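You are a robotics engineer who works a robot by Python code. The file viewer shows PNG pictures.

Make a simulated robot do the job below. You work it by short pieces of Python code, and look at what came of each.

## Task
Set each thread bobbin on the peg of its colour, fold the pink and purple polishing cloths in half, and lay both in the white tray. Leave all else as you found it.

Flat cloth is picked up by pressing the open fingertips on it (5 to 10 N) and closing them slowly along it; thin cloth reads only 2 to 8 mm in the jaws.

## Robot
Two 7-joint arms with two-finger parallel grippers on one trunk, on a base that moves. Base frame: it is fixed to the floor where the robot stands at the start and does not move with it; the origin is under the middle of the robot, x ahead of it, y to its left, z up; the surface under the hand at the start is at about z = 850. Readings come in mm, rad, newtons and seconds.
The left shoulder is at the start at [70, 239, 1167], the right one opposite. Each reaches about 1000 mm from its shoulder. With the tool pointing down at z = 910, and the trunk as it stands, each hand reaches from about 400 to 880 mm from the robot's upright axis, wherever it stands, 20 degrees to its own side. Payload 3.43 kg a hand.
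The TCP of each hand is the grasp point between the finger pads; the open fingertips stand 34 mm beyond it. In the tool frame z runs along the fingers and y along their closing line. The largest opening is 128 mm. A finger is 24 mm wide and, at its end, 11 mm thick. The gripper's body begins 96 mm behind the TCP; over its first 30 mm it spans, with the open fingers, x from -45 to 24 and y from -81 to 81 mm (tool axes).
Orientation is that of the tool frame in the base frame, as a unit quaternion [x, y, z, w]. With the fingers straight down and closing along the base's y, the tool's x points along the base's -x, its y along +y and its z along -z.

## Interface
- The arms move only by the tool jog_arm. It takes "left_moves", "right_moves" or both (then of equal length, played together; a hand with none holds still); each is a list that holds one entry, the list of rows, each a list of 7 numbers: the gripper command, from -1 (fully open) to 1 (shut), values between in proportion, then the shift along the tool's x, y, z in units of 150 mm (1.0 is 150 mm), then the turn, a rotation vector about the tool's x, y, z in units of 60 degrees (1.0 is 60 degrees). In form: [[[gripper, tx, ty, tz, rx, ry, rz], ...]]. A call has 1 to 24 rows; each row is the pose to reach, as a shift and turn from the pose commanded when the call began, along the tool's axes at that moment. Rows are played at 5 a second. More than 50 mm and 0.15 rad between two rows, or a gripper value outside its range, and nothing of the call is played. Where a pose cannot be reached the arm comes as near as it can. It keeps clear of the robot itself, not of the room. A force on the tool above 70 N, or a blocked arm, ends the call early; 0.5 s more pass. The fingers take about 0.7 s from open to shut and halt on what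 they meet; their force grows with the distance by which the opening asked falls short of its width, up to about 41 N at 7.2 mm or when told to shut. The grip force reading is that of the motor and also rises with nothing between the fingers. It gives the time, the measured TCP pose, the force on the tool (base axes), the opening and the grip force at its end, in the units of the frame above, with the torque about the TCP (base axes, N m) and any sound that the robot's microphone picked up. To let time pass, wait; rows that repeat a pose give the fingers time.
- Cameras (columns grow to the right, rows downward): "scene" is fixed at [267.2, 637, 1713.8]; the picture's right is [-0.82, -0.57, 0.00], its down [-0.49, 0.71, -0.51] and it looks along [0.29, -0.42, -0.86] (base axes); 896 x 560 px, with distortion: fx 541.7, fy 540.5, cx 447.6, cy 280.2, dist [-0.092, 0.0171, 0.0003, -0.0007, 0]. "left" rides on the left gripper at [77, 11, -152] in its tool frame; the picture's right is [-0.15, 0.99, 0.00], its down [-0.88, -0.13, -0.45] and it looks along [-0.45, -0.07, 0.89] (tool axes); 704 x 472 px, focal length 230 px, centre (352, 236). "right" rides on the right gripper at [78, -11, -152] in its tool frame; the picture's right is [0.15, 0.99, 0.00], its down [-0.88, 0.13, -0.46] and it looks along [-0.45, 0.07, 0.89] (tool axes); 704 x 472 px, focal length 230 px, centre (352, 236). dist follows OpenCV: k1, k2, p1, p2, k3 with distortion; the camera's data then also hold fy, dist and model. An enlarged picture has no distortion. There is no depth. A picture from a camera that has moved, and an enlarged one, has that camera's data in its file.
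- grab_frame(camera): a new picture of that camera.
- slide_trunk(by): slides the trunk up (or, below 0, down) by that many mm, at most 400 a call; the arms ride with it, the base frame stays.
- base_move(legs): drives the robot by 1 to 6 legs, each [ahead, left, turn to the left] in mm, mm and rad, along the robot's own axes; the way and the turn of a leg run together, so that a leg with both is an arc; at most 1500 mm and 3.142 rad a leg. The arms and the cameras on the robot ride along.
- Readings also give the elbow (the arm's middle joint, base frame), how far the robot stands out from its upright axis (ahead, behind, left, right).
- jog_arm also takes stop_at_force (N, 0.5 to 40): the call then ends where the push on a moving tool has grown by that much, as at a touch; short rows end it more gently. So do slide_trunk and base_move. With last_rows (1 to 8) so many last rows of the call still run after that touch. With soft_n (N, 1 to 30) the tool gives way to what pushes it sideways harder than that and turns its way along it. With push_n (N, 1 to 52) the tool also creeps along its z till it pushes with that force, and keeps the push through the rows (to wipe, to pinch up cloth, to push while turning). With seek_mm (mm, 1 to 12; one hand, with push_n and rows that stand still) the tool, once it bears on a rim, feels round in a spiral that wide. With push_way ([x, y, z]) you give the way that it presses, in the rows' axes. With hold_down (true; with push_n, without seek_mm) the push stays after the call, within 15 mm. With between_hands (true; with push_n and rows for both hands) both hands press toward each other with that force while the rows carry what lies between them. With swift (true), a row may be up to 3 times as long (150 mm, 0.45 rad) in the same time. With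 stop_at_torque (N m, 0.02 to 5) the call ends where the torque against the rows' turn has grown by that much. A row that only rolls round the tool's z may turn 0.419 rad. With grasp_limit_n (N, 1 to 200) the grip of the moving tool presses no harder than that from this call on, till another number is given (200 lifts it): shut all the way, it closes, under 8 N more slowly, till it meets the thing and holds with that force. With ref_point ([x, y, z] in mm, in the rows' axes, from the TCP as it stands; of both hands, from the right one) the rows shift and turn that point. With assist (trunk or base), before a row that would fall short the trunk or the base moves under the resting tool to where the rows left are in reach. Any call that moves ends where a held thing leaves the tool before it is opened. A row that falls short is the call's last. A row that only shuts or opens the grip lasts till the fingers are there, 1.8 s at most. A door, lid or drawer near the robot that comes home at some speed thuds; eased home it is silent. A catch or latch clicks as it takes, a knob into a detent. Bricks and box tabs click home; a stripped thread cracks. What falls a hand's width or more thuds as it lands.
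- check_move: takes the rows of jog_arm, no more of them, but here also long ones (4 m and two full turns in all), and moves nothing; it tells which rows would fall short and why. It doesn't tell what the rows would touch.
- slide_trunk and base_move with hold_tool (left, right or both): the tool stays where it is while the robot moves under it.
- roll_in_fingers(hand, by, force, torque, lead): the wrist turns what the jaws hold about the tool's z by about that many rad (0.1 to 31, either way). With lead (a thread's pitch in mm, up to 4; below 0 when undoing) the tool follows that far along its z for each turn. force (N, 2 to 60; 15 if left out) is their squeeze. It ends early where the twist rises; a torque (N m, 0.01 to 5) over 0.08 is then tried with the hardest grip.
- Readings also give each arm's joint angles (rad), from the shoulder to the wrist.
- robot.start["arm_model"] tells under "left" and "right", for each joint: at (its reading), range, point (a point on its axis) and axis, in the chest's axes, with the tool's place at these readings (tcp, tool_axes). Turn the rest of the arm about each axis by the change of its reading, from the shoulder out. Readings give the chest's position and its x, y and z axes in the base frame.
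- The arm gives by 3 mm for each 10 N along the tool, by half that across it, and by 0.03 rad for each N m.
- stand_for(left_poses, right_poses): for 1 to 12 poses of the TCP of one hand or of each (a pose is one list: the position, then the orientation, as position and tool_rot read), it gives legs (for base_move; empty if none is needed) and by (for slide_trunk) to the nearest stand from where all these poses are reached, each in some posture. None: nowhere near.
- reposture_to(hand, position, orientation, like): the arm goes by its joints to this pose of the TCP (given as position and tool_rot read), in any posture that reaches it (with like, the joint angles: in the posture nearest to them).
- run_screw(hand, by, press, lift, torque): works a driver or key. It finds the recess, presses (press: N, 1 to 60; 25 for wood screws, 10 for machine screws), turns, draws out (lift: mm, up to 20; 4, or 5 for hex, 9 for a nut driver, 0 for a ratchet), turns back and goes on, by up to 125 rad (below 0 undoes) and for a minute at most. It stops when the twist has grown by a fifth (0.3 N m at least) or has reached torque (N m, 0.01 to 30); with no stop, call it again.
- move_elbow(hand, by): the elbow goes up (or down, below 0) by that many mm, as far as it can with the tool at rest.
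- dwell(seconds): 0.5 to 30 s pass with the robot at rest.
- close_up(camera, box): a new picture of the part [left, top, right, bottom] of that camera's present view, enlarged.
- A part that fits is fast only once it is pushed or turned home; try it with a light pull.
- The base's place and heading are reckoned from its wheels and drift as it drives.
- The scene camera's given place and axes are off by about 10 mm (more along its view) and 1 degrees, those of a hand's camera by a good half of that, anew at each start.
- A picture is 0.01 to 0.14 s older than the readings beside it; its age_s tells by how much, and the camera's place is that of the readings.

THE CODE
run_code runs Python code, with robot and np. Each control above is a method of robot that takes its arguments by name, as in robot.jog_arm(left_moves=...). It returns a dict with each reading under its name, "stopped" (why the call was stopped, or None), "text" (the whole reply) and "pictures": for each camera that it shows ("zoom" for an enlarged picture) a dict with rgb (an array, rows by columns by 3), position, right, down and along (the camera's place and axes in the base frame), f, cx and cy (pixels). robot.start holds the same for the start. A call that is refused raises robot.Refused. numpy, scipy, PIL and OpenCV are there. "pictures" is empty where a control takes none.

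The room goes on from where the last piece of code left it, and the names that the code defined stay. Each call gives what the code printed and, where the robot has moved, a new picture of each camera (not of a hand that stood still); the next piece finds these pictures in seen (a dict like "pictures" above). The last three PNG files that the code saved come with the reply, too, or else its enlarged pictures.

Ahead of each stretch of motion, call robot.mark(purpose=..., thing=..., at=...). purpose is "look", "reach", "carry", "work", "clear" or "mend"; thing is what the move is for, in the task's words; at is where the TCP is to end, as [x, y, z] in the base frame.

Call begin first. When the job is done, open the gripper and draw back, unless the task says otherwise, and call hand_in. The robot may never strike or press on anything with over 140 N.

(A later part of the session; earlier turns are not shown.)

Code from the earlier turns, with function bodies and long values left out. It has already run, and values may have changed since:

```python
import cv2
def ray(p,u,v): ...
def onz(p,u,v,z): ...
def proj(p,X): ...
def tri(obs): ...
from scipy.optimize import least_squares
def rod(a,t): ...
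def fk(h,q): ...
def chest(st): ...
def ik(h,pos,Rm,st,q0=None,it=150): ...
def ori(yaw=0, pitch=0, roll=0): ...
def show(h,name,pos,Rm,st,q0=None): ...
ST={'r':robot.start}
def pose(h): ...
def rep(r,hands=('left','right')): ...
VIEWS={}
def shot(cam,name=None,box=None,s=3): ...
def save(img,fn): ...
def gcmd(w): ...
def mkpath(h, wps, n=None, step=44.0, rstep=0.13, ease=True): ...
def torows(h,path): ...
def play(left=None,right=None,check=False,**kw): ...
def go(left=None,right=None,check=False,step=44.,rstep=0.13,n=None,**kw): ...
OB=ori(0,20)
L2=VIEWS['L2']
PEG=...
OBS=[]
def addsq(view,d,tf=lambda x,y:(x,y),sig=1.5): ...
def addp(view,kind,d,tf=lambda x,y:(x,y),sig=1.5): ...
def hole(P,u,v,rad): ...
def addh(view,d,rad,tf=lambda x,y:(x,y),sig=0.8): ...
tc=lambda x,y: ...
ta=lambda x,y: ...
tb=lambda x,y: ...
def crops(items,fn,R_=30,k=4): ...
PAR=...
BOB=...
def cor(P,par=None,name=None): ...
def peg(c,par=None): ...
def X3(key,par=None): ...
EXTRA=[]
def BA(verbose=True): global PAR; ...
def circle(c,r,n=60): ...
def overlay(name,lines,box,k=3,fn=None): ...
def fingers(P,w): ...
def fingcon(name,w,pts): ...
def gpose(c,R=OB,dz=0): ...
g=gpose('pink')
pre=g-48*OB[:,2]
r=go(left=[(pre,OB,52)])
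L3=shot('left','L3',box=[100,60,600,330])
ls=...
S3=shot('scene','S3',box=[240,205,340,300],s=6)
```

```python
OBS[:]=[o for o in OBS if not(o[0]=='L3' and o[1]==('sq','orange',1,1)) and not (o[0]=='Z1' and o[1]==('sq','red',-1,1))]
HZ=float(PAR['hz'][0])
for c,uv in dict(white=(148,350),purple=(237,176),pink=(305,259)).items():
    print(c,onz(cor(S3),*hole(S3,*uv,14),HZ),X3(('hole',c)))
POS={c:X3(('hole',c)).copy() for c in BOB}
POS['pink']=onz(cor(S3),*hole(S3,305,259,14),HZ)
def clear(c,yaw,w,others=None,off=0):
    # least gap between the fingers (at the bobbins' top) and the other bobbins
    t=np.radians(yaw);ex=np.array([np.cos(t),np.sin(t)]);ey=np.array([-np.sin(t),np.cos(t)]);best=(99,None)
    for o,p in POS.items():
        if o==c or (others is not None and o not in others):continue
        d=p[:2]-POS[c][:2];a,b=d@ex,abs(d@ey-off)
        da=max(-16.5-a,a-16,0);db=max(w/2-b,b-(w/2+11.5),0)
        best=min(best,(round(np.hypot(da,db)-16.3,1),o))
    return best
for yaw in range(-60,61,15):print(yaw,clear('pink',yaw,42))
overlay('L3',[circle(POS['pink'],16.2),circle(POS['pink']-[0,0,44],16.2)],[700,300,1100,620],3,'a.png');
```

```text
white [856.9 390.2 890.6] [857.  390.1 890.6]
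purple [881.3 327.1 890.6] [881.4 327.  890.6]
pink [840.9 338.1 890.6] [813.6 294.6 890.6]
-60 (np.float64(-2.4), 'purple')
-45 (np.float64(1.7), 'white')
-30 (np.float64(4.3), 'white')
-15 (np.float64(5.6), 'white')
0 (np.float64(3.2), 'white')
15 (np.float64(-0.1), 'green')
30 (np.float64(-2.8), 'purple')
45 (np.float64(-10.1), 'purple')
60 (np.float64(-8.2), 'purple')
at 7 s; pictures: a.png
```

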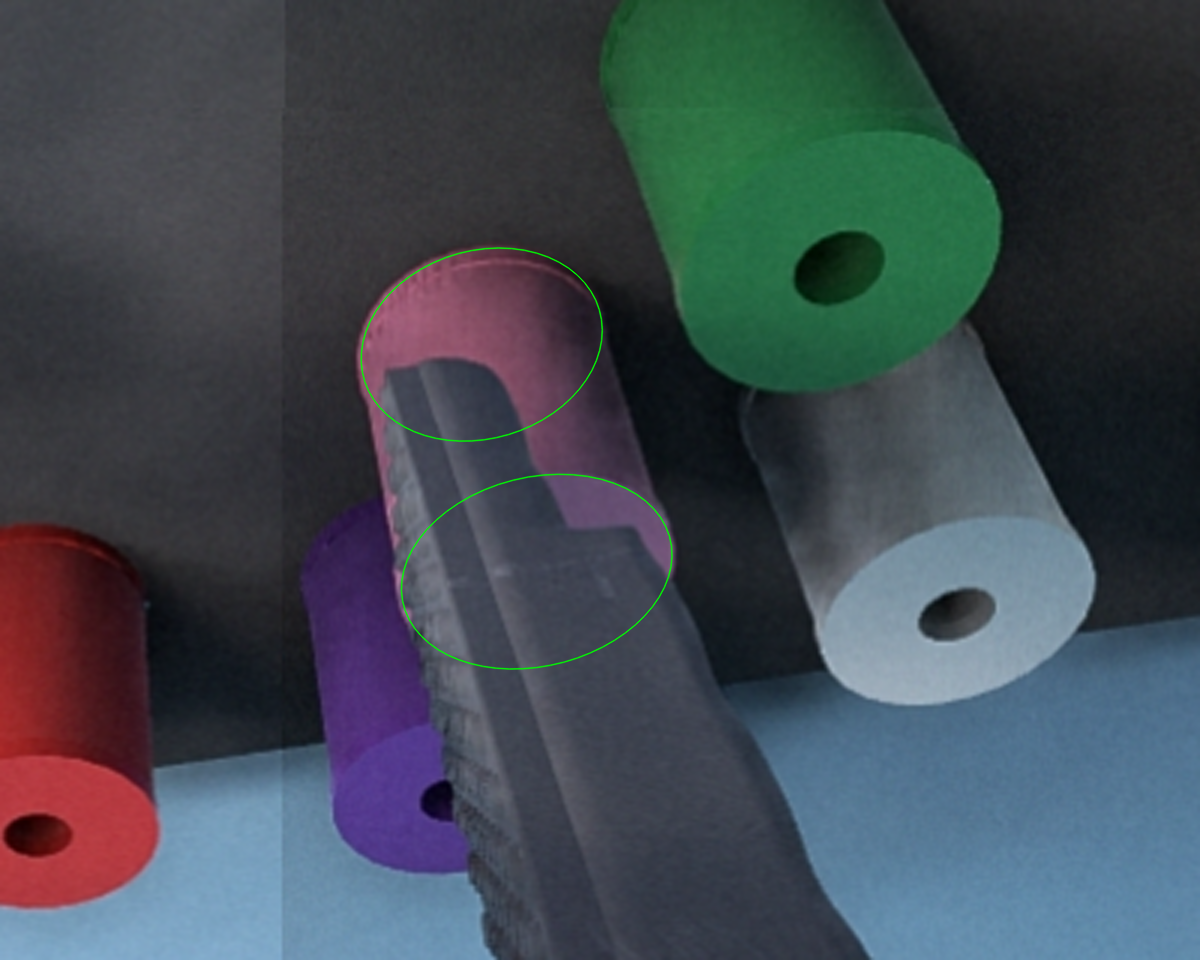

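```python
def gpose(c,R=OB): return POS[c]+[0,0,-9]-22*R[:,2]
def zoomat(cam,X,half=45):
    P=robot.grab_frame(camera=cam)['pictures'][cam];P=dict(P);P['cam']=cam
    u,v=proj(cor(P),X);W,H=(896,560) if cam=='scene' else (704,472);hw=half*W/H
    u=np.clip(u,hw,W-hw);v=np.clip(v,half,H-half)
    Z=dict(robot.close_up(camera=cam,box=[int(u-hw),int(v-half),int(u+hw),int(v+half)])['pictures']['zoom']);Z['cam']=cam
    if cam!='scene':Z['tcp'],Z['R']=pose(cam)
    return Z
def seehole(Z,X):
    C=cor(Z);u,v=proj(C,X);rad=4.6*C['f']/((X-C['position'])@C['along'])*0.9
    uu,vv=hole(Z,u,v,rad);return onz(C,uu,vv,X[2])
def precheck(c,fn='a.png'):
    Z=zoomat('left',POS[c]);X=seehole(Z,POS[c]);print(c,'seen',X,'expected',POS[c])
    overlay(Z,[circle(X,16.2),circle(X,4.5)]+fingers(Z,ST['r']['left_gripper_width']),[0,0,704,472],1,fn);return X
g=gpose('pink');pre=g-38*OB[:,2]
robot.mark(purpose='reach',thing='pink bobbin',at=g.tolist())
r=go(left=[(pre,OB,42)],step=25)
X=precheck('pink')
```

```text
t 8.2 stopped None
  left [820.5, 338.2, 937.8] [0.001, 0.985, -0.001, 0.172] F [-0.8, -0.8, 0.6] w 41.1 gf 0.0 elb [460.0, 536.0, 1169.0]
pink seen [841.6 338.2 890.6] expected [840.9 338.1 890.6]
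at 8 s; pictures: scene, left, a.png
```

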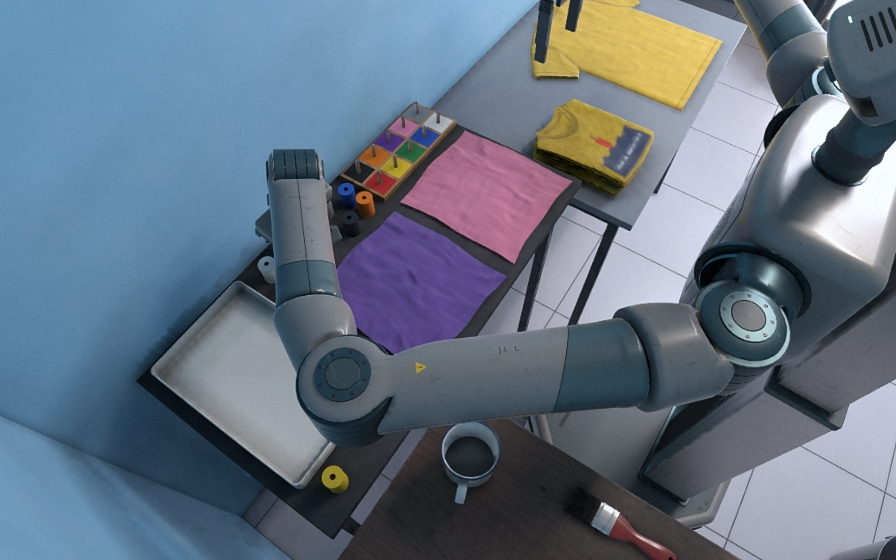

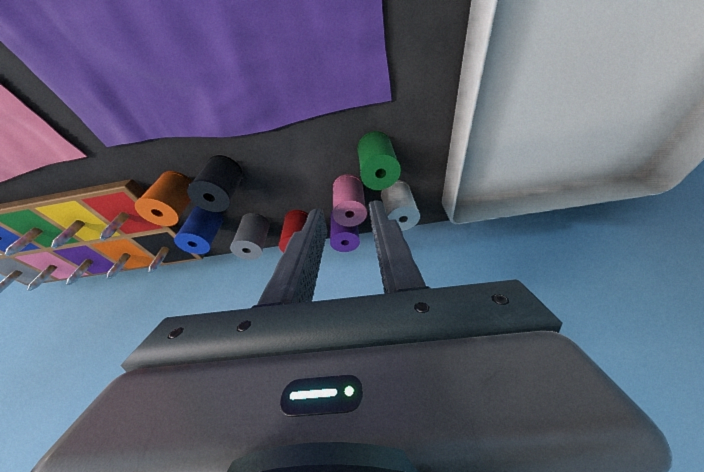

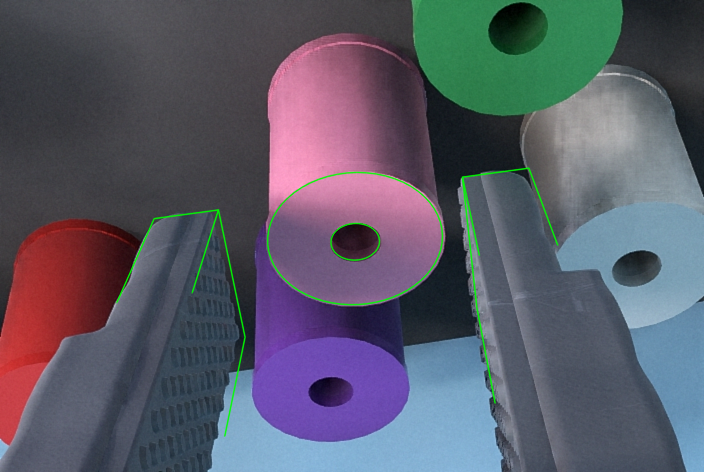

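```python
def grip(c,R=OB):
    g=gpose(c,R);robot.mark(purpose='reach',thing=c+' bobbin',at=g.tolist())
    p=mkpath('left',[(g,R,None)],step=18);p.append((g,R,0))
    return play(left=p,grasp_limit_n=20)
POS['pink'][:2]=(POS['pink'][:2]+X[:2])/2
r=grip('pink')
X=precheck('pink')
def intool(X): p,R=pose('left');return R.T@(X-p)
HELD=intool(X);print(HELD,pose('left')[1][:,2]*100)
```

```text
t 10.1 stopped None
  left [833.5, 338.1, 902.1] [-0.002, 0.985, -0.001, 0.175] F [-0.8, -0.1, 0.8] w 32.1 gf 18.7 elb [468.0, 527.0, 1154.0]
pink seen [841.5 336.9 890.6] expected [841.2 338.2 890.6]
[-3.5 -1.2 13.6] [ 34.4  -0.1 -93.9]
at 10 s; pictures: scene, left, a.png
```

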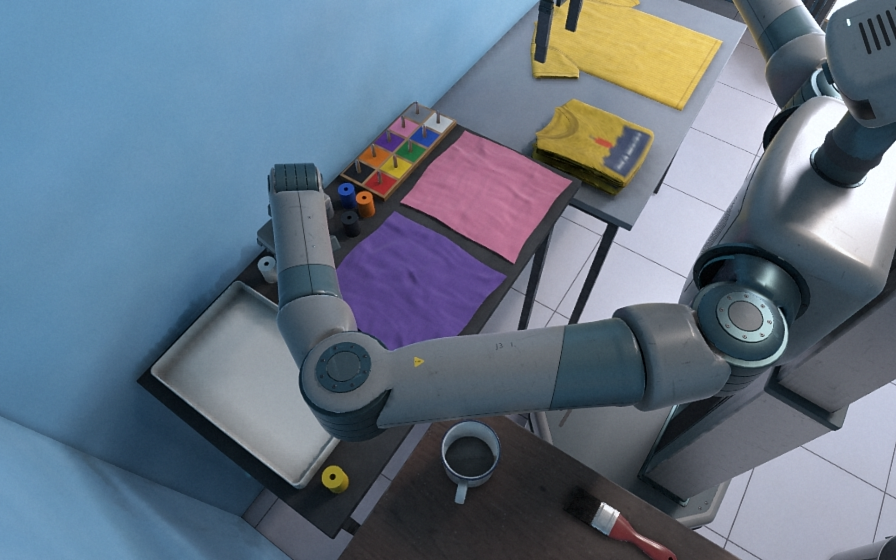

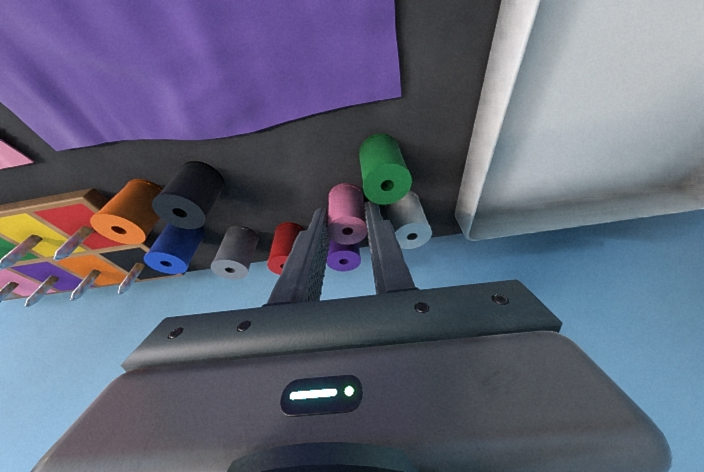

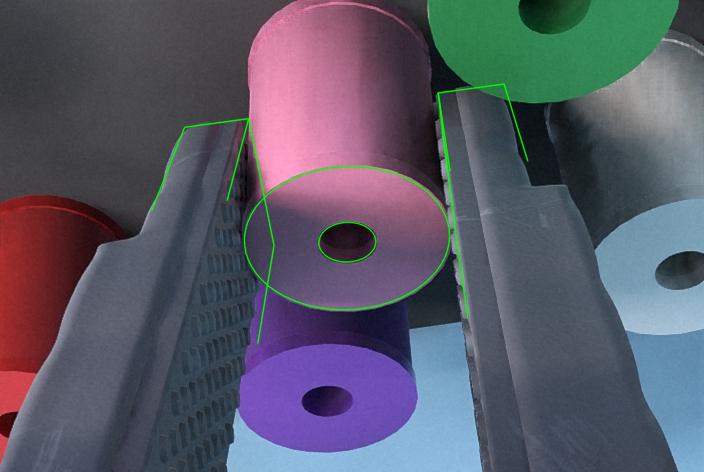

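```python
print('back edge',onz(cor(L3),1060,516,846.5),onz(cor(L3),500,595,846.5))
BH=44.
def tcp_for(top,R=OB): return np.array(top,float)-R@HELD
def carry(c,R=OB,via=None):
    p0,R0_=pose('left');pg=peg(c);over=tcp_for([pg[0],pg[1],pg[2]+35.5+8+BH],R)
    d=over-p0;d[2]=0;u=d/np.linalg.norm(d);zc=over[2]+24
    w=[(p0+[0,0,40],R0_,None),([*(p0+u*12)[:2],p0[2]+66],R0_,None),([*(p0+u*55)[:2],zc],None,None)]
    if via:w+=via
    w+=[([*(over-u*22)[:2],zc-3],R,None),(over,R,None)]
    robot.mark(purpose='carry',thing=c+' bobbin',at=tcp_for([pg[0],pg[1],pg[2]+BH],R).tolist())
    return go(left=w,step=36)
def pegcheck(c,fn='a.png',half=60):
    p,R=pose('left');top=p+R@HELD;Z=zoomat('left',top-[0,0,35],half)
    X=seehole(Z,top);print('held hole',X,'expected',top,'peg',peg(c))
    ls=[circle(X,16.2),circle(X-[0,0,BH],16.2)]
    for k in PEG:
        ls+=[[X3(('sq',k,a,b)) for a,b in((-1,-1),(-1,1),(1,1),(1,-1),(-1,-1))],circle(peg(k),3.7),[peg(k),X3(('tip',k))]]
    overlay(Z,ls,[0,0,704,472],2,fn);return Z,X
r=carry('pink')
Z,X=pegcheck('pink')
```

```text
back edge [918.  431.9 846.5] [925.8 152.4 846.5]
t 13.7 stopped None
  left [882.0, -62.7, 960.2] [-0.002, 0.985, -0.001, 0.174] F [-0.6, -0.3, 0.7] w 32.1 gf 19.1 elb [576.0, 197.0, 1181.0]
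held hole [890.  -64.  948.7] expected [889.9 -63.9 948.7] peg [889. -64. 861.]
at 14 s; pictures: scene, left, a.png
```

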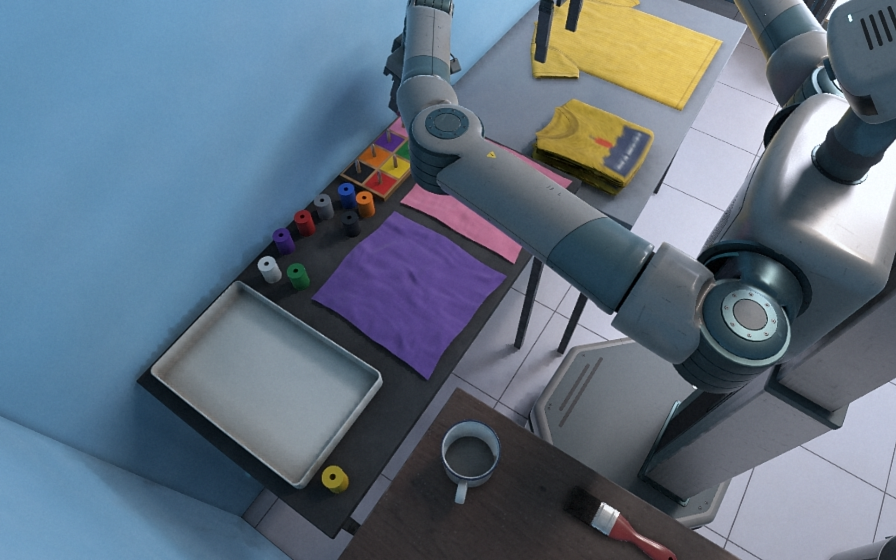

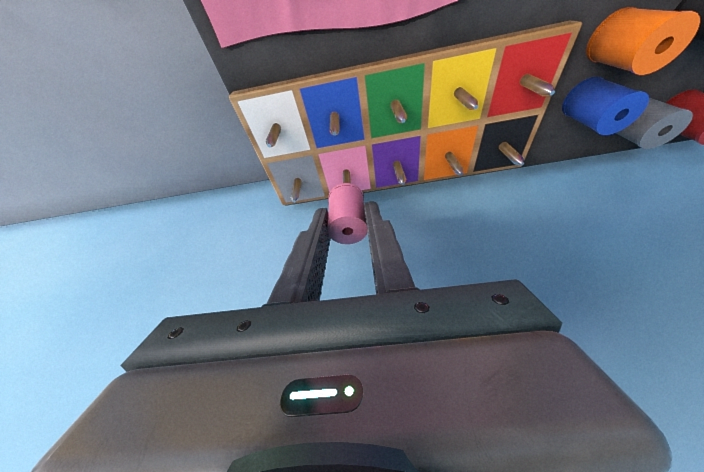

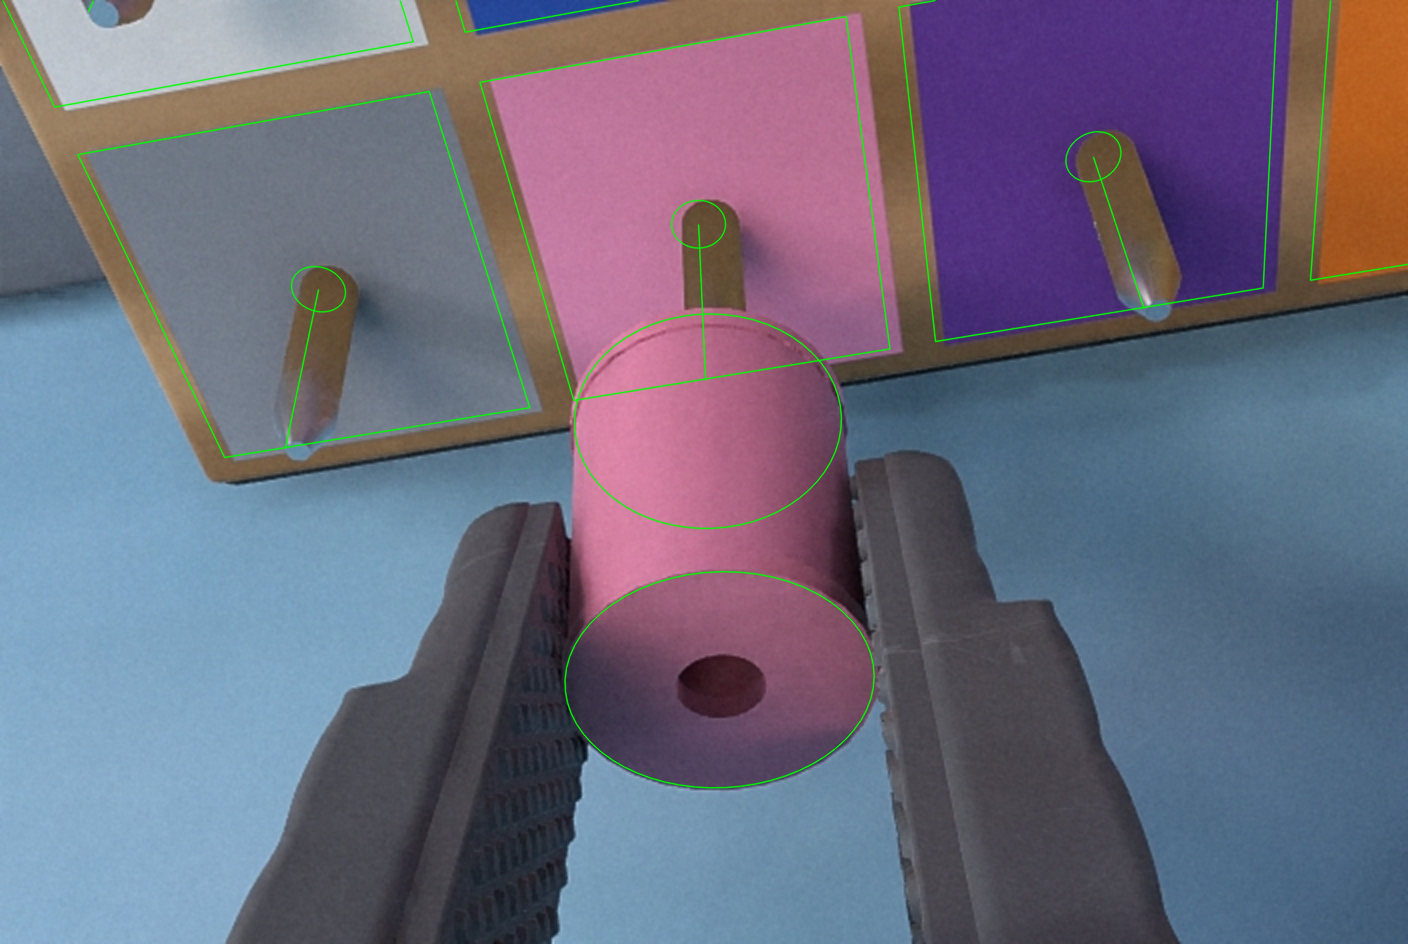

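```python
from scipy.ndimage import map_coordinates
def projN(C,X):
    r=np.asarray(X,float)-C['position'];z=r@C['along'];return np.stack([C['cx']+C['f']*(r@C['right'])/z,C['cy']+C['f']*(r@C['down'])/z],-1)
def samp(im,uv):
    return np.stack([map_coordinates(im[...,k],[uv[...,1],uv[...,0]],order=1,cval=np.nan) for k in range(3)],-1)
def rackedges(P,off,name=None,cols=None):
    C=cor(P,None,name);im=P['rgb'].astype(float);out=[];ts=np.linspace(-2.6,2.6,27)
    for c in cols or PEG:
        cs=[X3(('sq',c,a,b))+off for a,b in((-1,-1),(-1,1),(1,1),(1,-1))];ctr=np.mean(cs,0)
        for i in range(4):
            a,b=cs[i],cs[(i+1)%4];n=(a+b)/2-ctr;n/=np.linalg.norm(n)
            for s in np.linspace(.1,.9,12):
                x=a+(b-a)*s;pr=samp(im,projN(C,x+ts[:,None]*n))
                if np.isnan(pr).any():continue
                ci,co=pr[:3].mean(0),pr[-3:].mean(0);d=co-ci
                if np.linalg.norm(d)<25 or not(co[0]>co[1]>co[2] and 1.12<co[0]/co[1]<1.6 and 1.1<co[1]/max(co[2],1)<1.9):continue
                f=(pr-ci)@d/(d@d)
                if np.sum((f>.2)&(f<.8))>8 or f.max()>1.3 or f.min()<-.3:continue
                k=np.argmax(f>.5)
                if k==0:continue
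                t=ts[k-1]+(0.5-f[k-1])/(f[k]-f[k-1])*(ts[1]-ts[0]);out.append((c,i,x,n,t,projN(C,x+t*n)))
    return out
def rackfit(P,near=None,name=None):
    off=np.zeros(3)
    for it in range(3):
        E=rackedges(P,off,name)
        if near is not None:E=[e for e in E if np.linalg.norm(e[2][:2]-near[:2])<90]
        A=np.array([e[3][:2] for e in E]);b=np.array([e[4] for e in E])
        s=least_squares(lambda x:np.r_[A@x-b,0.05*x],[0,0],loss='cauchy',f_scale=.3);off[:2]+=s.x
    print('rack offset',np.round(off[:2],2).tolist(),'n',len(E),np.abs(A).sum(0),'mad %.2f'%np.median(np.abs(s.fun[:-2])));return off
def addrack(name,off):
    P=VIEWS[name];E=rackedges(P,off,name);cs=((-1,-1),(-1,1),(1,1),(1,-1));n=0
    for c in PEG:
        ln={}
        for i in range(4):
            p=np.array([e[5] for e in E if e[0]==c and e[1]==i],np.float32)
            if len(p)>=7:vx,vy,x0,y0=cv2.fitLine(p,cv2.DIST_HUBER,0.5,.01,.01).ravel();ln[i]=np.cross([x0,y0,1],[x0+vx*100,y0+vy*100,1])
        for i in range(4):
            if i in ln and (i-1)%4 in ln:
                x=np.cross(ln[i],ln[(i-1)%4]);OBS.append([name,('sq',c,*cs[i]),x[0]/x[2],x[1]/x[2],1.]);n+=1
    print(name,n,'corners')
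L4=shot('left','L4',box=[200,0,704,260])
off=rackfit(L4);addrack('L4',off)
for c in('orange','blue'):
    u,v=proj(cor(L4),POS[c]+off);print(c,u,v);addh('L4',{c:(u,v)},12,sig=1.5)
BA()
rackfit(L4,peg('pink'));rackfit(Z,peg('pink'));print(peg('pink'))
```

```text
rack offset [-0.21, 1.5] n 455 [228.6 241.1] mad 0.30
L4 38 corners
orange 1390.9155214053053 134.3287867955188
blue 1263.8398369731724 342.9910741766545
rms 0.6653013955207087
 outlier ['L2', ('sq', 'yellow', 1, 1)] [ 3.5 -0.8]
 outlier ['R2', ('sq', 'green', 1, -1)] [-3.8 -0.4]
 outlier ['R2', ('hole', 'black')] [-4.2 -0.1]
left [ 2.7  1.8 -4.9 -3.3  4.4 -6.5] +- [0.4 0.5 1.1 1.8 1.3 1.4]
right [ 0.8 -2.9 -0.8 -9.4 -0.6  3.6] +- [1.  1.3 1.3 2.6 1.8 1.8]
scene [ 10.5  -3.7  -6.5  10.7 -18.7  -4.6] +- [2.5 2.2 2.  2.  2.3 1.7]
rack [ 832.3 -118.2  862.    32.2   57.9   53.9   51.8   47.7   35.5] +- [1.  0.7 1.1 1.6 0.1 0.1 0.1 0.1 0.2]
hz [891.4] +- [1.]
('hole', 'white') [856.5 390. ] +- [1.  0.6]
('hole', 'green') [800.5 369.7] +- [0.9 0.6]
('hole', 'purple') [880.9 327.1] +- [1.  0.6]
('hole', 'pink') [813.1 294.8] +- [0.9 0.5]
('hole', 'red') [877.7 270.8] +- [1.  0.5]
('hole', 'grey') [873.5 218.1] +- [1.  0.6]
('hole', 'black') [799.6 220.2] +- [0.9 0.5]
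('hole', 'blue') [853.2 168.5] +- [0.9 0.5]
('hole', 'orange') [808.3 164.6] +- [0.9 0.5]
('hole', 'yellow') [501.8 605.2] +- [1. 1.]
('pt', 'pk_nr') [ 500.5 -147.1  851.1] +- [1.  0.9 1.3]
('pt', 'pk_nl') [491.6 104.1 852. ] +- [0.9 0.8 1.3]
('pt', 'pk_fr') [ 772.3 -140.2  853. ] +- [1.2 0.9 1.3]
('pt', 'pk_fl') [763.8 110.2 853.3] +- [0.9 0.6 1.2]
('pt', 'pu_nr') [486.8 137.9 854.7] +- [0.9 0.8 1.4]
('pt', 'pu_nl') [487.  388.7 852.8] +- [0.9 0.8 1.4]
('pt', 'pu_fr') [759.5 134.4 851.8] +- [0.9 0.6 1.2]
('pt', 'pu_fl') [759.  385.8 852.4] +- [1.  0.6 1.2]
('v', 'L2') [-0.  -0.1  0.1  0.1  0.4  0.5] +- [0.4 0.4 0.4 1.  1.2 1. ]
('v', 'R1') [-0.  -0.3 -0.1  0.3 -0.4  0.2] +- [0.5 0.5 0.5 1.2 1.3 1.2]
('v', 'R2') [-0.   0.3  0.1 -0.2  0.1 -0.3] +- [0.5 0.5 0.5 1.2 1.3 1.2]
('v', 'L1') [ 0.3  0.2  0.2 -0.2 -1.2  0.3] +- [0.5 0.5 0.4 1.2 1.4 1.1]
('v', 'L3') [-0.3  0.2  0.  -0.6  0.  -0.5] +- [0.4 0.4 0.4 1.1 1.3 1.1]
('v', 'L4') [ 0.1 -0.3 -0.3  0.8  0.5 -0. ] +- [0.5 0.5 0.4 1.2 1.3 1.1]
rack offset [0.3, 0.12] n 243 [109.4 141.3] mad 0.10
rack offset [0.43, 0.14] n 145 [62.7 86.9] mad 0.12
[888.4 -62.4 862. ]
at 14 s; pictures: 110_zoom.png, 111_zoom.png, 112_zoom.png
```

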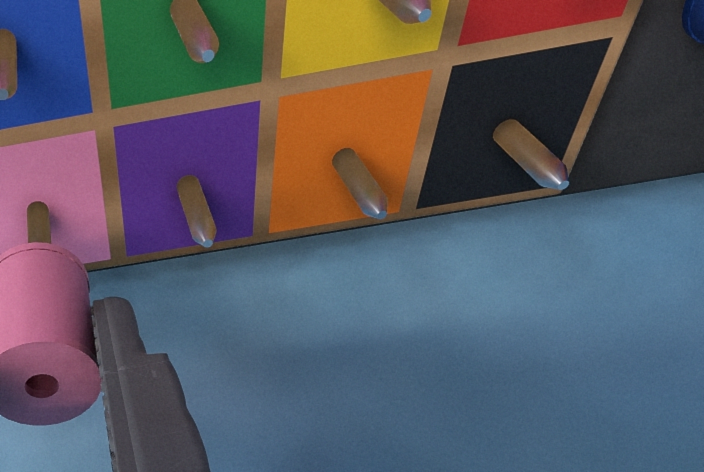

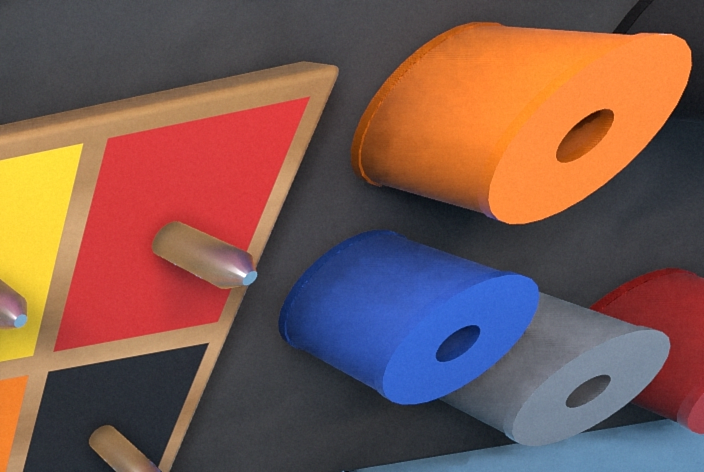

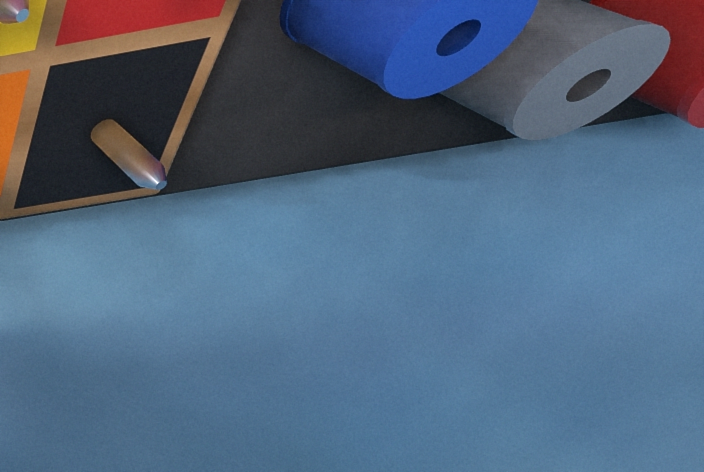

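```python
HZ=float(PAR['hz'][0])
for c in BOB:
    if c!='pink':POS[c]=X3(('hole',c)).copy()
p,R=pose('left');top=p+R@HELD;top[2]=p[2]-(902.1-HZ);X=seehole(Z,top);HELD=intool(X);print(X,HELD)
def insert(c,Z,X,R=OB,extra=1.5,f=6):
    global HELD
    HELD=intool(X);pg=peg(c)+rackfit(Z,peg(c));p0,_=pose('left')
    end=tcp_for([pg[0],pg[1],pg[2]+BH-extra],R);print('shift',end-p0)
    robot.mark(purpose='carry',thing=c+' bobbin',at=end.tolist())
    zs=np.linspace(p0[2],end[2],10)[1:]
    r=play(left=[(np.array([end[0],end[1],z]),R,0) for z in zs],stop_at_force=f)
    p,R_=pose('left');print('bottom above rack %.1f'%((p+R_@HELD)[2]-BH-pg[2]));return r
r=insert('pink',Z,X)
Z,X=pegcheck('pink')
```

```text
[889.1 -63.9 949.5] [-3.  -1.2 12.4]
rack offset [0.43, 0.14] n 145 [62.7 86.9] mad 0.12
shift [ -0.2   1.6 -45. ]
t 15.9 stopped None
  left [881.8, -61.8, 916.0] [0.002, 0.985, 0.001, 0.174] F [0.3, 1.1, 1.7] w 32.1 gf 18.4 elb [576.0, 197.0, 1159.0]
bottom above rack -0.6
held hole [888.9 -63.  905.3] expected [888.9 -63.  905.3] peg [888.4 -62.4 862. ]
at 16 s; pictures: scene, left, a.png
```

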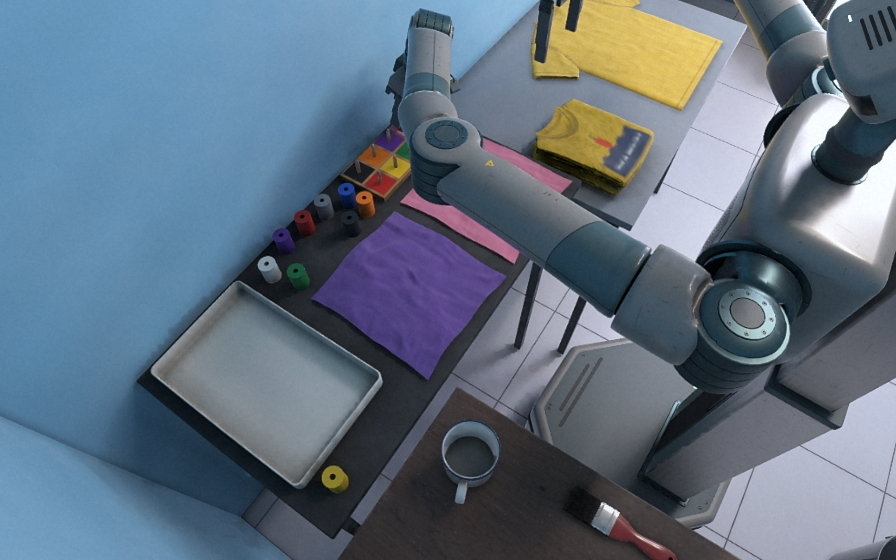

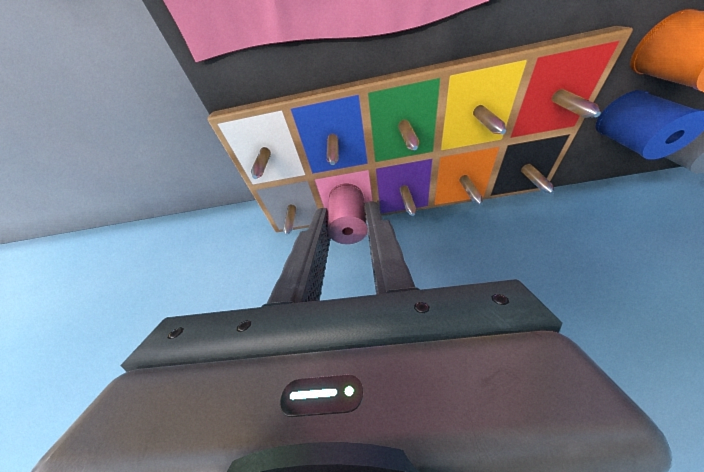

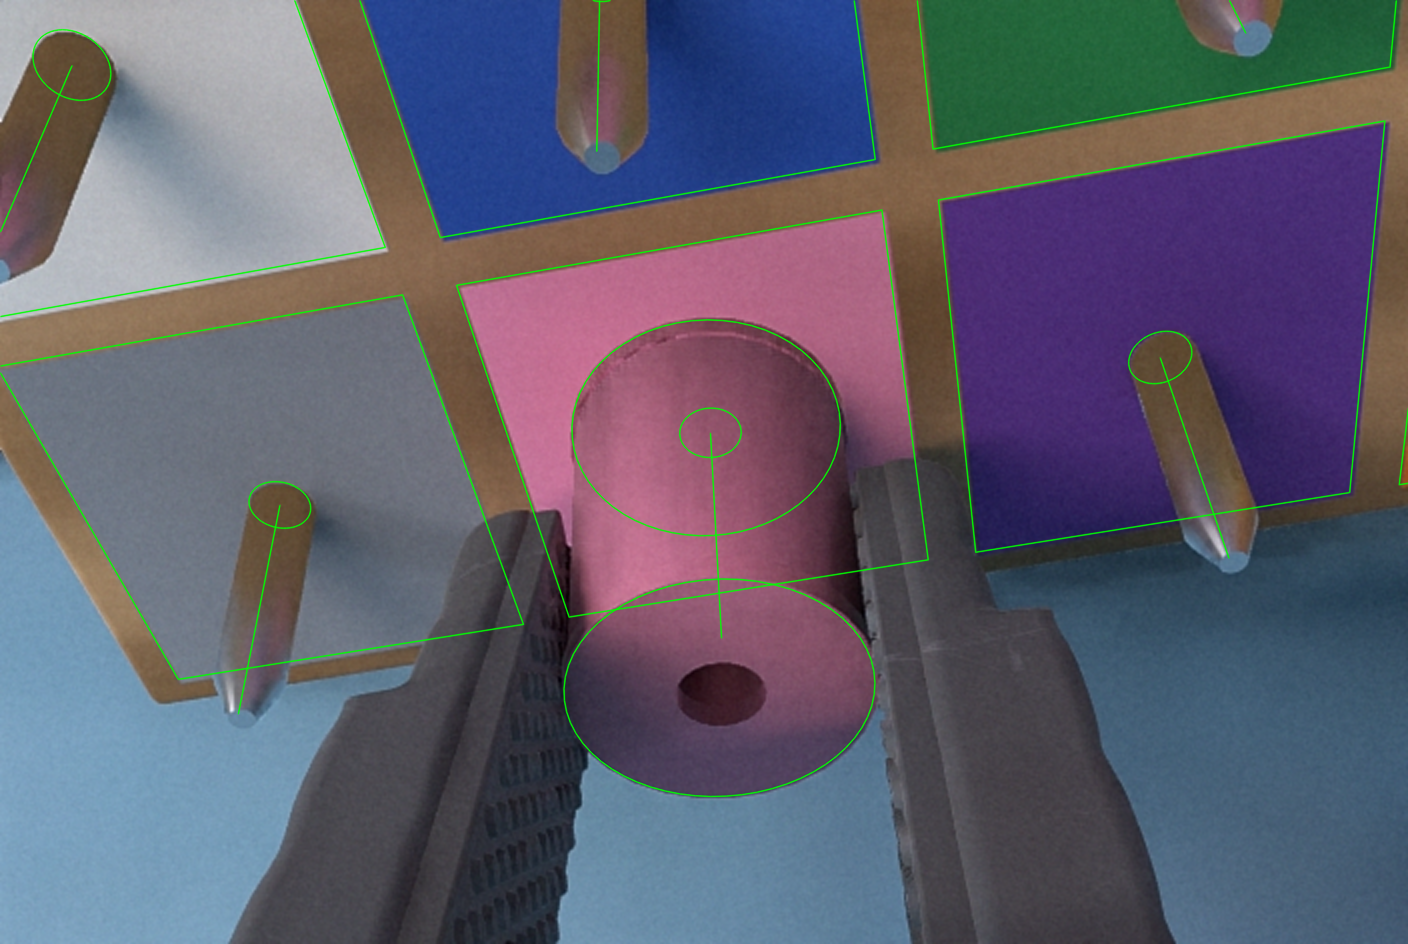

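```python
C=cor(Z);o,d=ray(C,1052/2,610/2);p,R=pose('left');ot,dt=R.T@(o-p),R.T@d;print('finger step',ot+dt*(11-ot[0])/dt[0])
def release(c,w=40):
    p,R=pose('left');up=p+[-6,0,42]
    robot.mark(purpose='clear',thing=c+' bobbin',at=up.tolist())
    r=play(left=[(p,R,w),(p+[-1,0,12],R,w),(p+[-4,0,30],R,w),(up,R,w)])
    POS.pop(c);return r
def scenecheck(fn='b.png'):
    Zs=dict(robot.close_up(camera='scene',box=[245,175,395,300])['pictures']['zoom']);Zs['cam']='scene'
    for c,X in POS.items():
        if c=='yellow':continue
        try:Y=seehole(Zs,X);print(c,np.round(Y-X,1)[:2],end='; ')
        except Exception as e:print(c,'?',end='; ')
    print();overlay(Zs,[circle(X,16.2) for c,X in POS.items() if c!='yellow'],[0,0,896,563],1,fn)
r=release('pink')
scenecheck()
for c in POS:print(c,clear(c,0,41))
```

```text
finger step [11.  31.4 -8.4]
t 18.0 stopped None
  left [875.8, -61.7, 956.9] [0.002, 0.985, 0.001, 0.174] F [-0.6, -0.4, 0.3] w 39.9 gf 0.2 elb [577.0, 203.0, 1180.0]
white [0.  0.1]; green [-0.1  0.1]; purple [0.1 0.1]; red [0.1 0.1]; grey [0.1 0.1]; black [ 0.4 -0.1]; blue [-0.   0.4]; orange [0.1 0.4]; 
white (np.float64(15.7), 'purple')
green (np.float64(23.7), 'white')
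purple (np.float64(8.0), 'red')
red (np.float64(4.4), 'grey')
grey (np.float64(1.8), 'blue')
black (np.float64(7.3), 'orange')
blue (np.float64(1.9), 'grey')
orange (np.float64(7.3), 'black')
yellow (99, None)
at 18 s; pictures: scene, left, b.png
```

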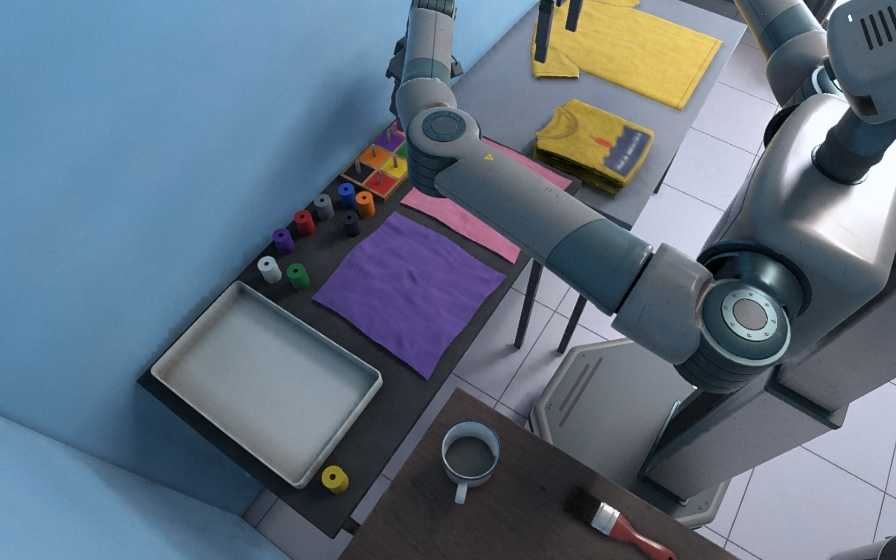

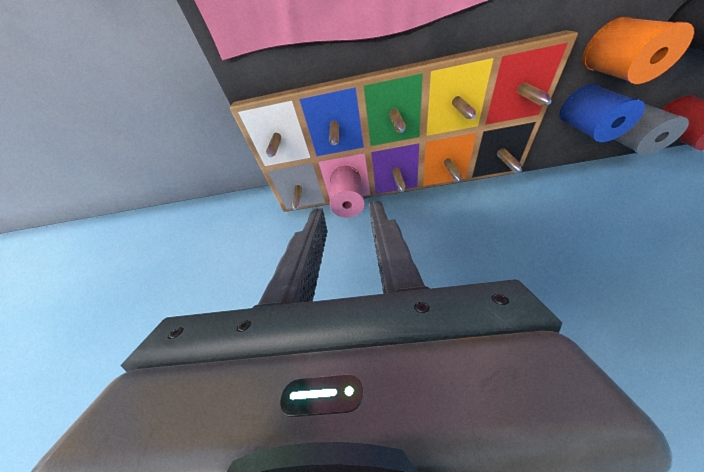

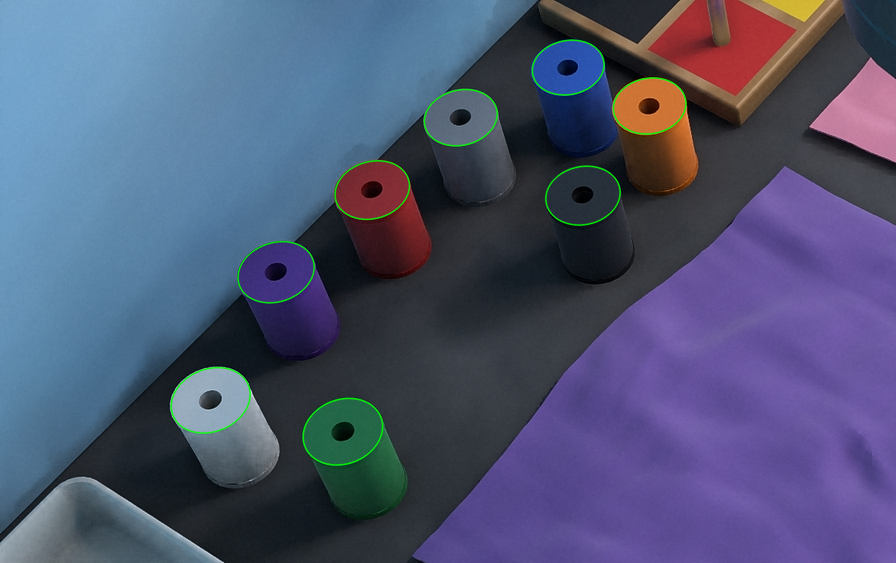

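```python
def reach(c,R=OB,w=42,off=0,via=None):
    p0,_=pose('left');g=gpose(c,R)+off*R[:,1];pre=g-38*R[:,2];d=pre-p0;d[2]=0;u=d/np.linalg.norm(d)
    robot.mark(purpose='reach',thing=c+' bobbin',at=g.tolist())
    wps=[([*(p0+u*40)[:2],962],None,None)]+(via or [])+[([*(pre-u*35)[:2],953],R,w),(pre,R,w)]
    return go(left=wps,step=42)
def ringok(Z,X):
    # the top face round the hole must be of one colour, unlike the hole
    C=cor(Z);im=Z['rgb'].astype(float);a=samp(im,projN(C,circle(X,7)));b=samp(im,projN(C,circle(X,14)));h=samp(im,projN(C,circle(X,2.5)))
    m=np.median(a,0);return np.percentile(np.linalg.norm(np.r_[a,b]-m,axis=1),85)/np.linalg.norm(m),np.linalg.norm(h.mean(0)-m)/np.linalg.norm(m)
def pick(c,R=OB,off=0):
    global HELD
    X=precheck(c,'a.png');assert np.linalg.norm(X-POS[c])<2.5,'moved?'
    Zp=zoomat('left',X);q=ringok(Zp,X);print('ring',q);assert q[1]>0.15,'no hole'
    POS[c][:2]=X[:2]+off*R[:2,1]
    r=grip(c,R);assert 30<r['left_gripper_width']<34,'grip'
    p,Rm=pose('left');X0=POS[c].copy();X0-=Rm[:,1]*((X0-p)@Rm[:,1]+1.2);X0[2]=HZ
    X=seehole(zoomat('left',X0),X0);HELD=intool(X);print('held',HELD)
    assert np.linalg.norm(HELD-[-3.1,-1.2,13])<3.5
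r=reach('purple');pick('purple');r=carry('purple');Z,X=pegcheck('purple','b.png')
```

```text
t 21.3 stopped None
  left [859.8, 329.1, 939.1] [0.002, 0.985, 0.001, 0.174] F [-0.7, -0.4, 0.8] w 39.9 gf 0.1 elb [486.0, 506.0, 1168.0]
purple seen [881.  327.5 891.4] expected [880.9 327.1 891.4]
ring (np.float64(0.29006037769737825), np.float64(0.823594990856105))
t 23.2 stopped None
  left [873.5, 326.1, 903.2] [-0.003, 0.985, 0.001, 0.173] F [-0.7, -0.4, 1.2] w 31.8 gf 19.3 elb [496.0, 493.0, 1153.0]
held [-3.1 -1.1 13.6]
t 27.1 stopped None
  left [879.2, -7.2, 962.6] [0.001, 0.985, -0.002, 0.174] F [-0.5, -0.5, 0.5] w 31.8 gf 19.3 elb [578.0, 256.0, 1186.0]
held hole [886.7  -8.3 950.9] expected [886.8  -8.3 950.9] peg [886.7  -8.6 862. ]
at 27 s; pictures: scene, left, a.png, b.png
```

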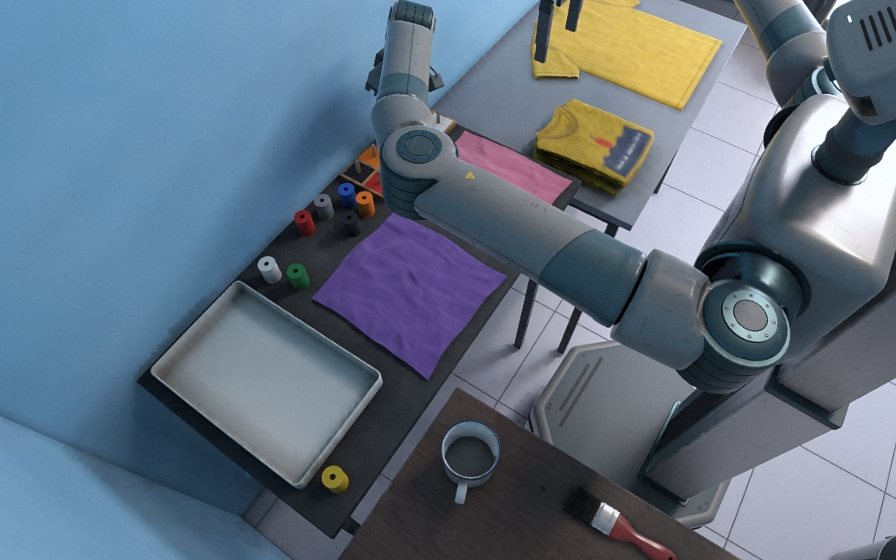

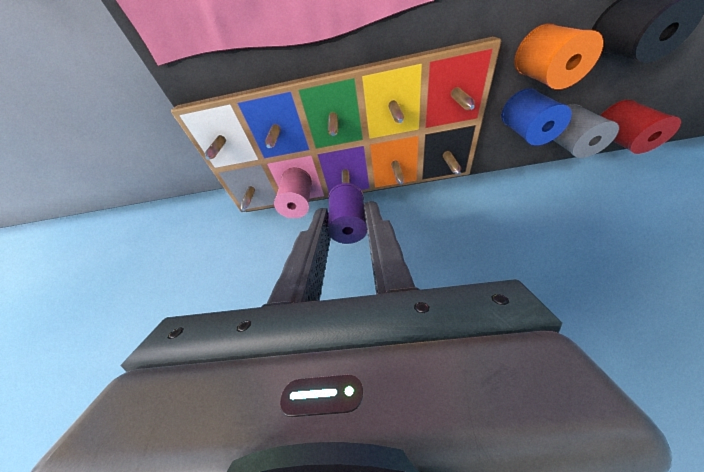

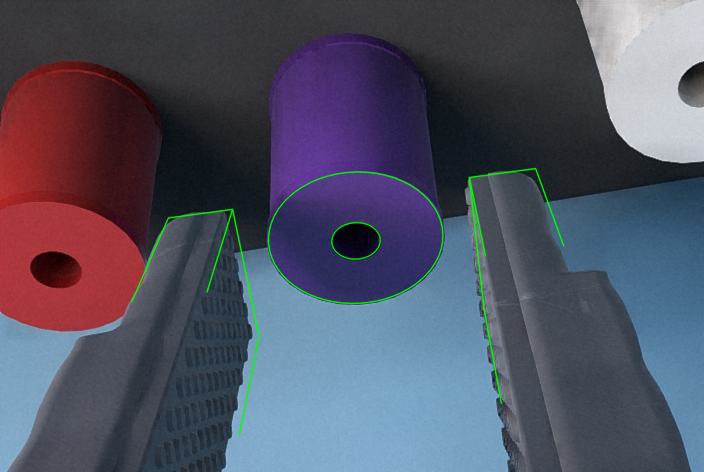

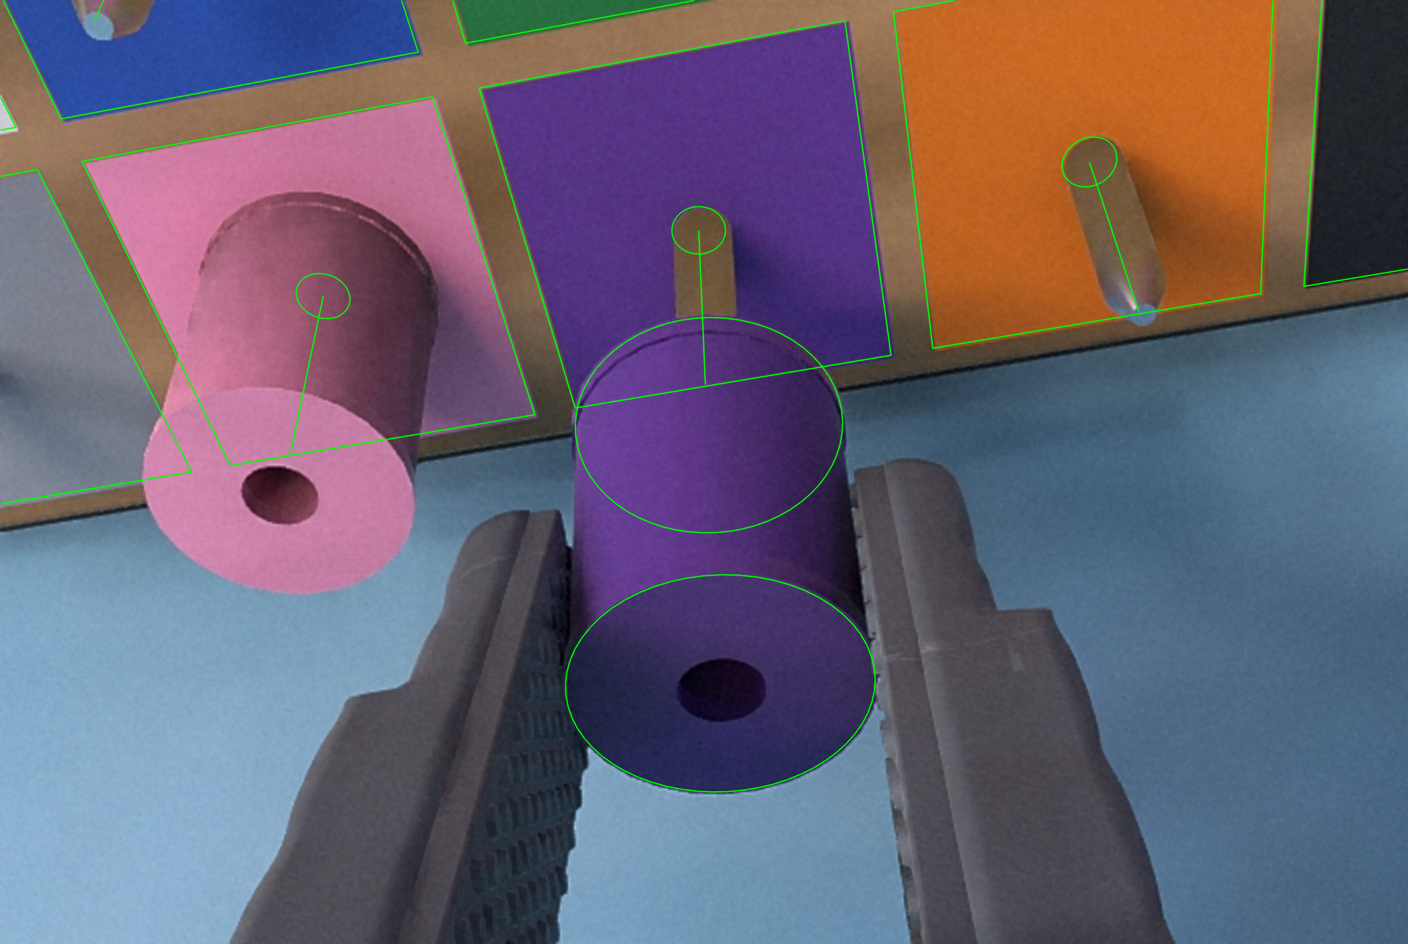

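```python
def gpose(c,R=OB): return POS[c]+[0,0,-9]-22*R[:,2]+1.2*R[:,1]
def place(c,Z,X,R=OB):
    assert np.linalg.norm(intool(X)-HELD)<1.5,'slipped'
    r=insert(c,Z,X,R);p,R_=pose('left');gap=(p+R_@HELD)[2]-BH-peg(c)[2]
    assert gap<2,'not down'
    return release(c)
r=place('purple',Z,X);scenecheck('c.png')
r=reach('orange',w=43);pick('orange');r=carry('orange');Z,X=pegcheck('orange','b.png')
```

```text
rack offset [0.39, 0.38] n 143 [56.8 90.7] mad 0.12
shift [  0.4   0.1 -46.4]
t 29.5 stopped None
  left [879.0, -6.7, 917.1] [0.001, 0.985, -0.002, 0.175] F [1.9, -0.8, 3.6] w 31.8 gf 20.0 elb [578.0, 257.0, 1163.0]
bottom above rack -0.6
t 31.1 stopped None
  left [872.9, -7.3, 957.8] [0.002, 0.985, -0.001, 0.175] F [-0.8, -0.5, 0.4] w 39.9 gf 0.1 elb [578.0, 261.0, 1184.0]
white [0.  0.1]; green [-0.1  0.1]; red [0.2 0.1]; grey [0.1 0.1]; black [ 0.4 -0.1]; blue [-0.   0.4]; orange [0.  0.4]; 
t 32.8 stopped None
  left [787.0, 166.0, 939.7] [-0.003, 0.985, 0.0, 0.172] F [-0.8, -0.1, 0.8] w 42.9 gf 0.0 elb [522.0, 452.0, 1182.0]
orange seen [808.6 165.3 891.4] expected [808.3 164.6 891.4]
ring (np.float64(0.25994451066279756), np.float64(0.6917823978977113))
t 35.0 stopped None
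  left [800.5, 166.5, 903.2] [0.001, 0.985, 0.001, 0.174] F [-0.9, -0.2, 0.9] w 32.1 gf 16.6 elb [526.0, 446.0, 1160.0]
held [-3.3 -0.9 13.7]
t 37.2 stopped None
  left [877.9, 46.5, 961.1] [0.001, 0.985, 0.001, 0.174] F [-0.7, 0.0, 0.7] w 32.1 gf 16.7 elb [573.0, 306.0, 1189.0]
held hole [886.1  45.4 949.3] expected [885.7  45.6 949.3] peg [885.   45.3 862. ]
at 37 s; pictures: scene, left, c.png, a.png, b.png
```

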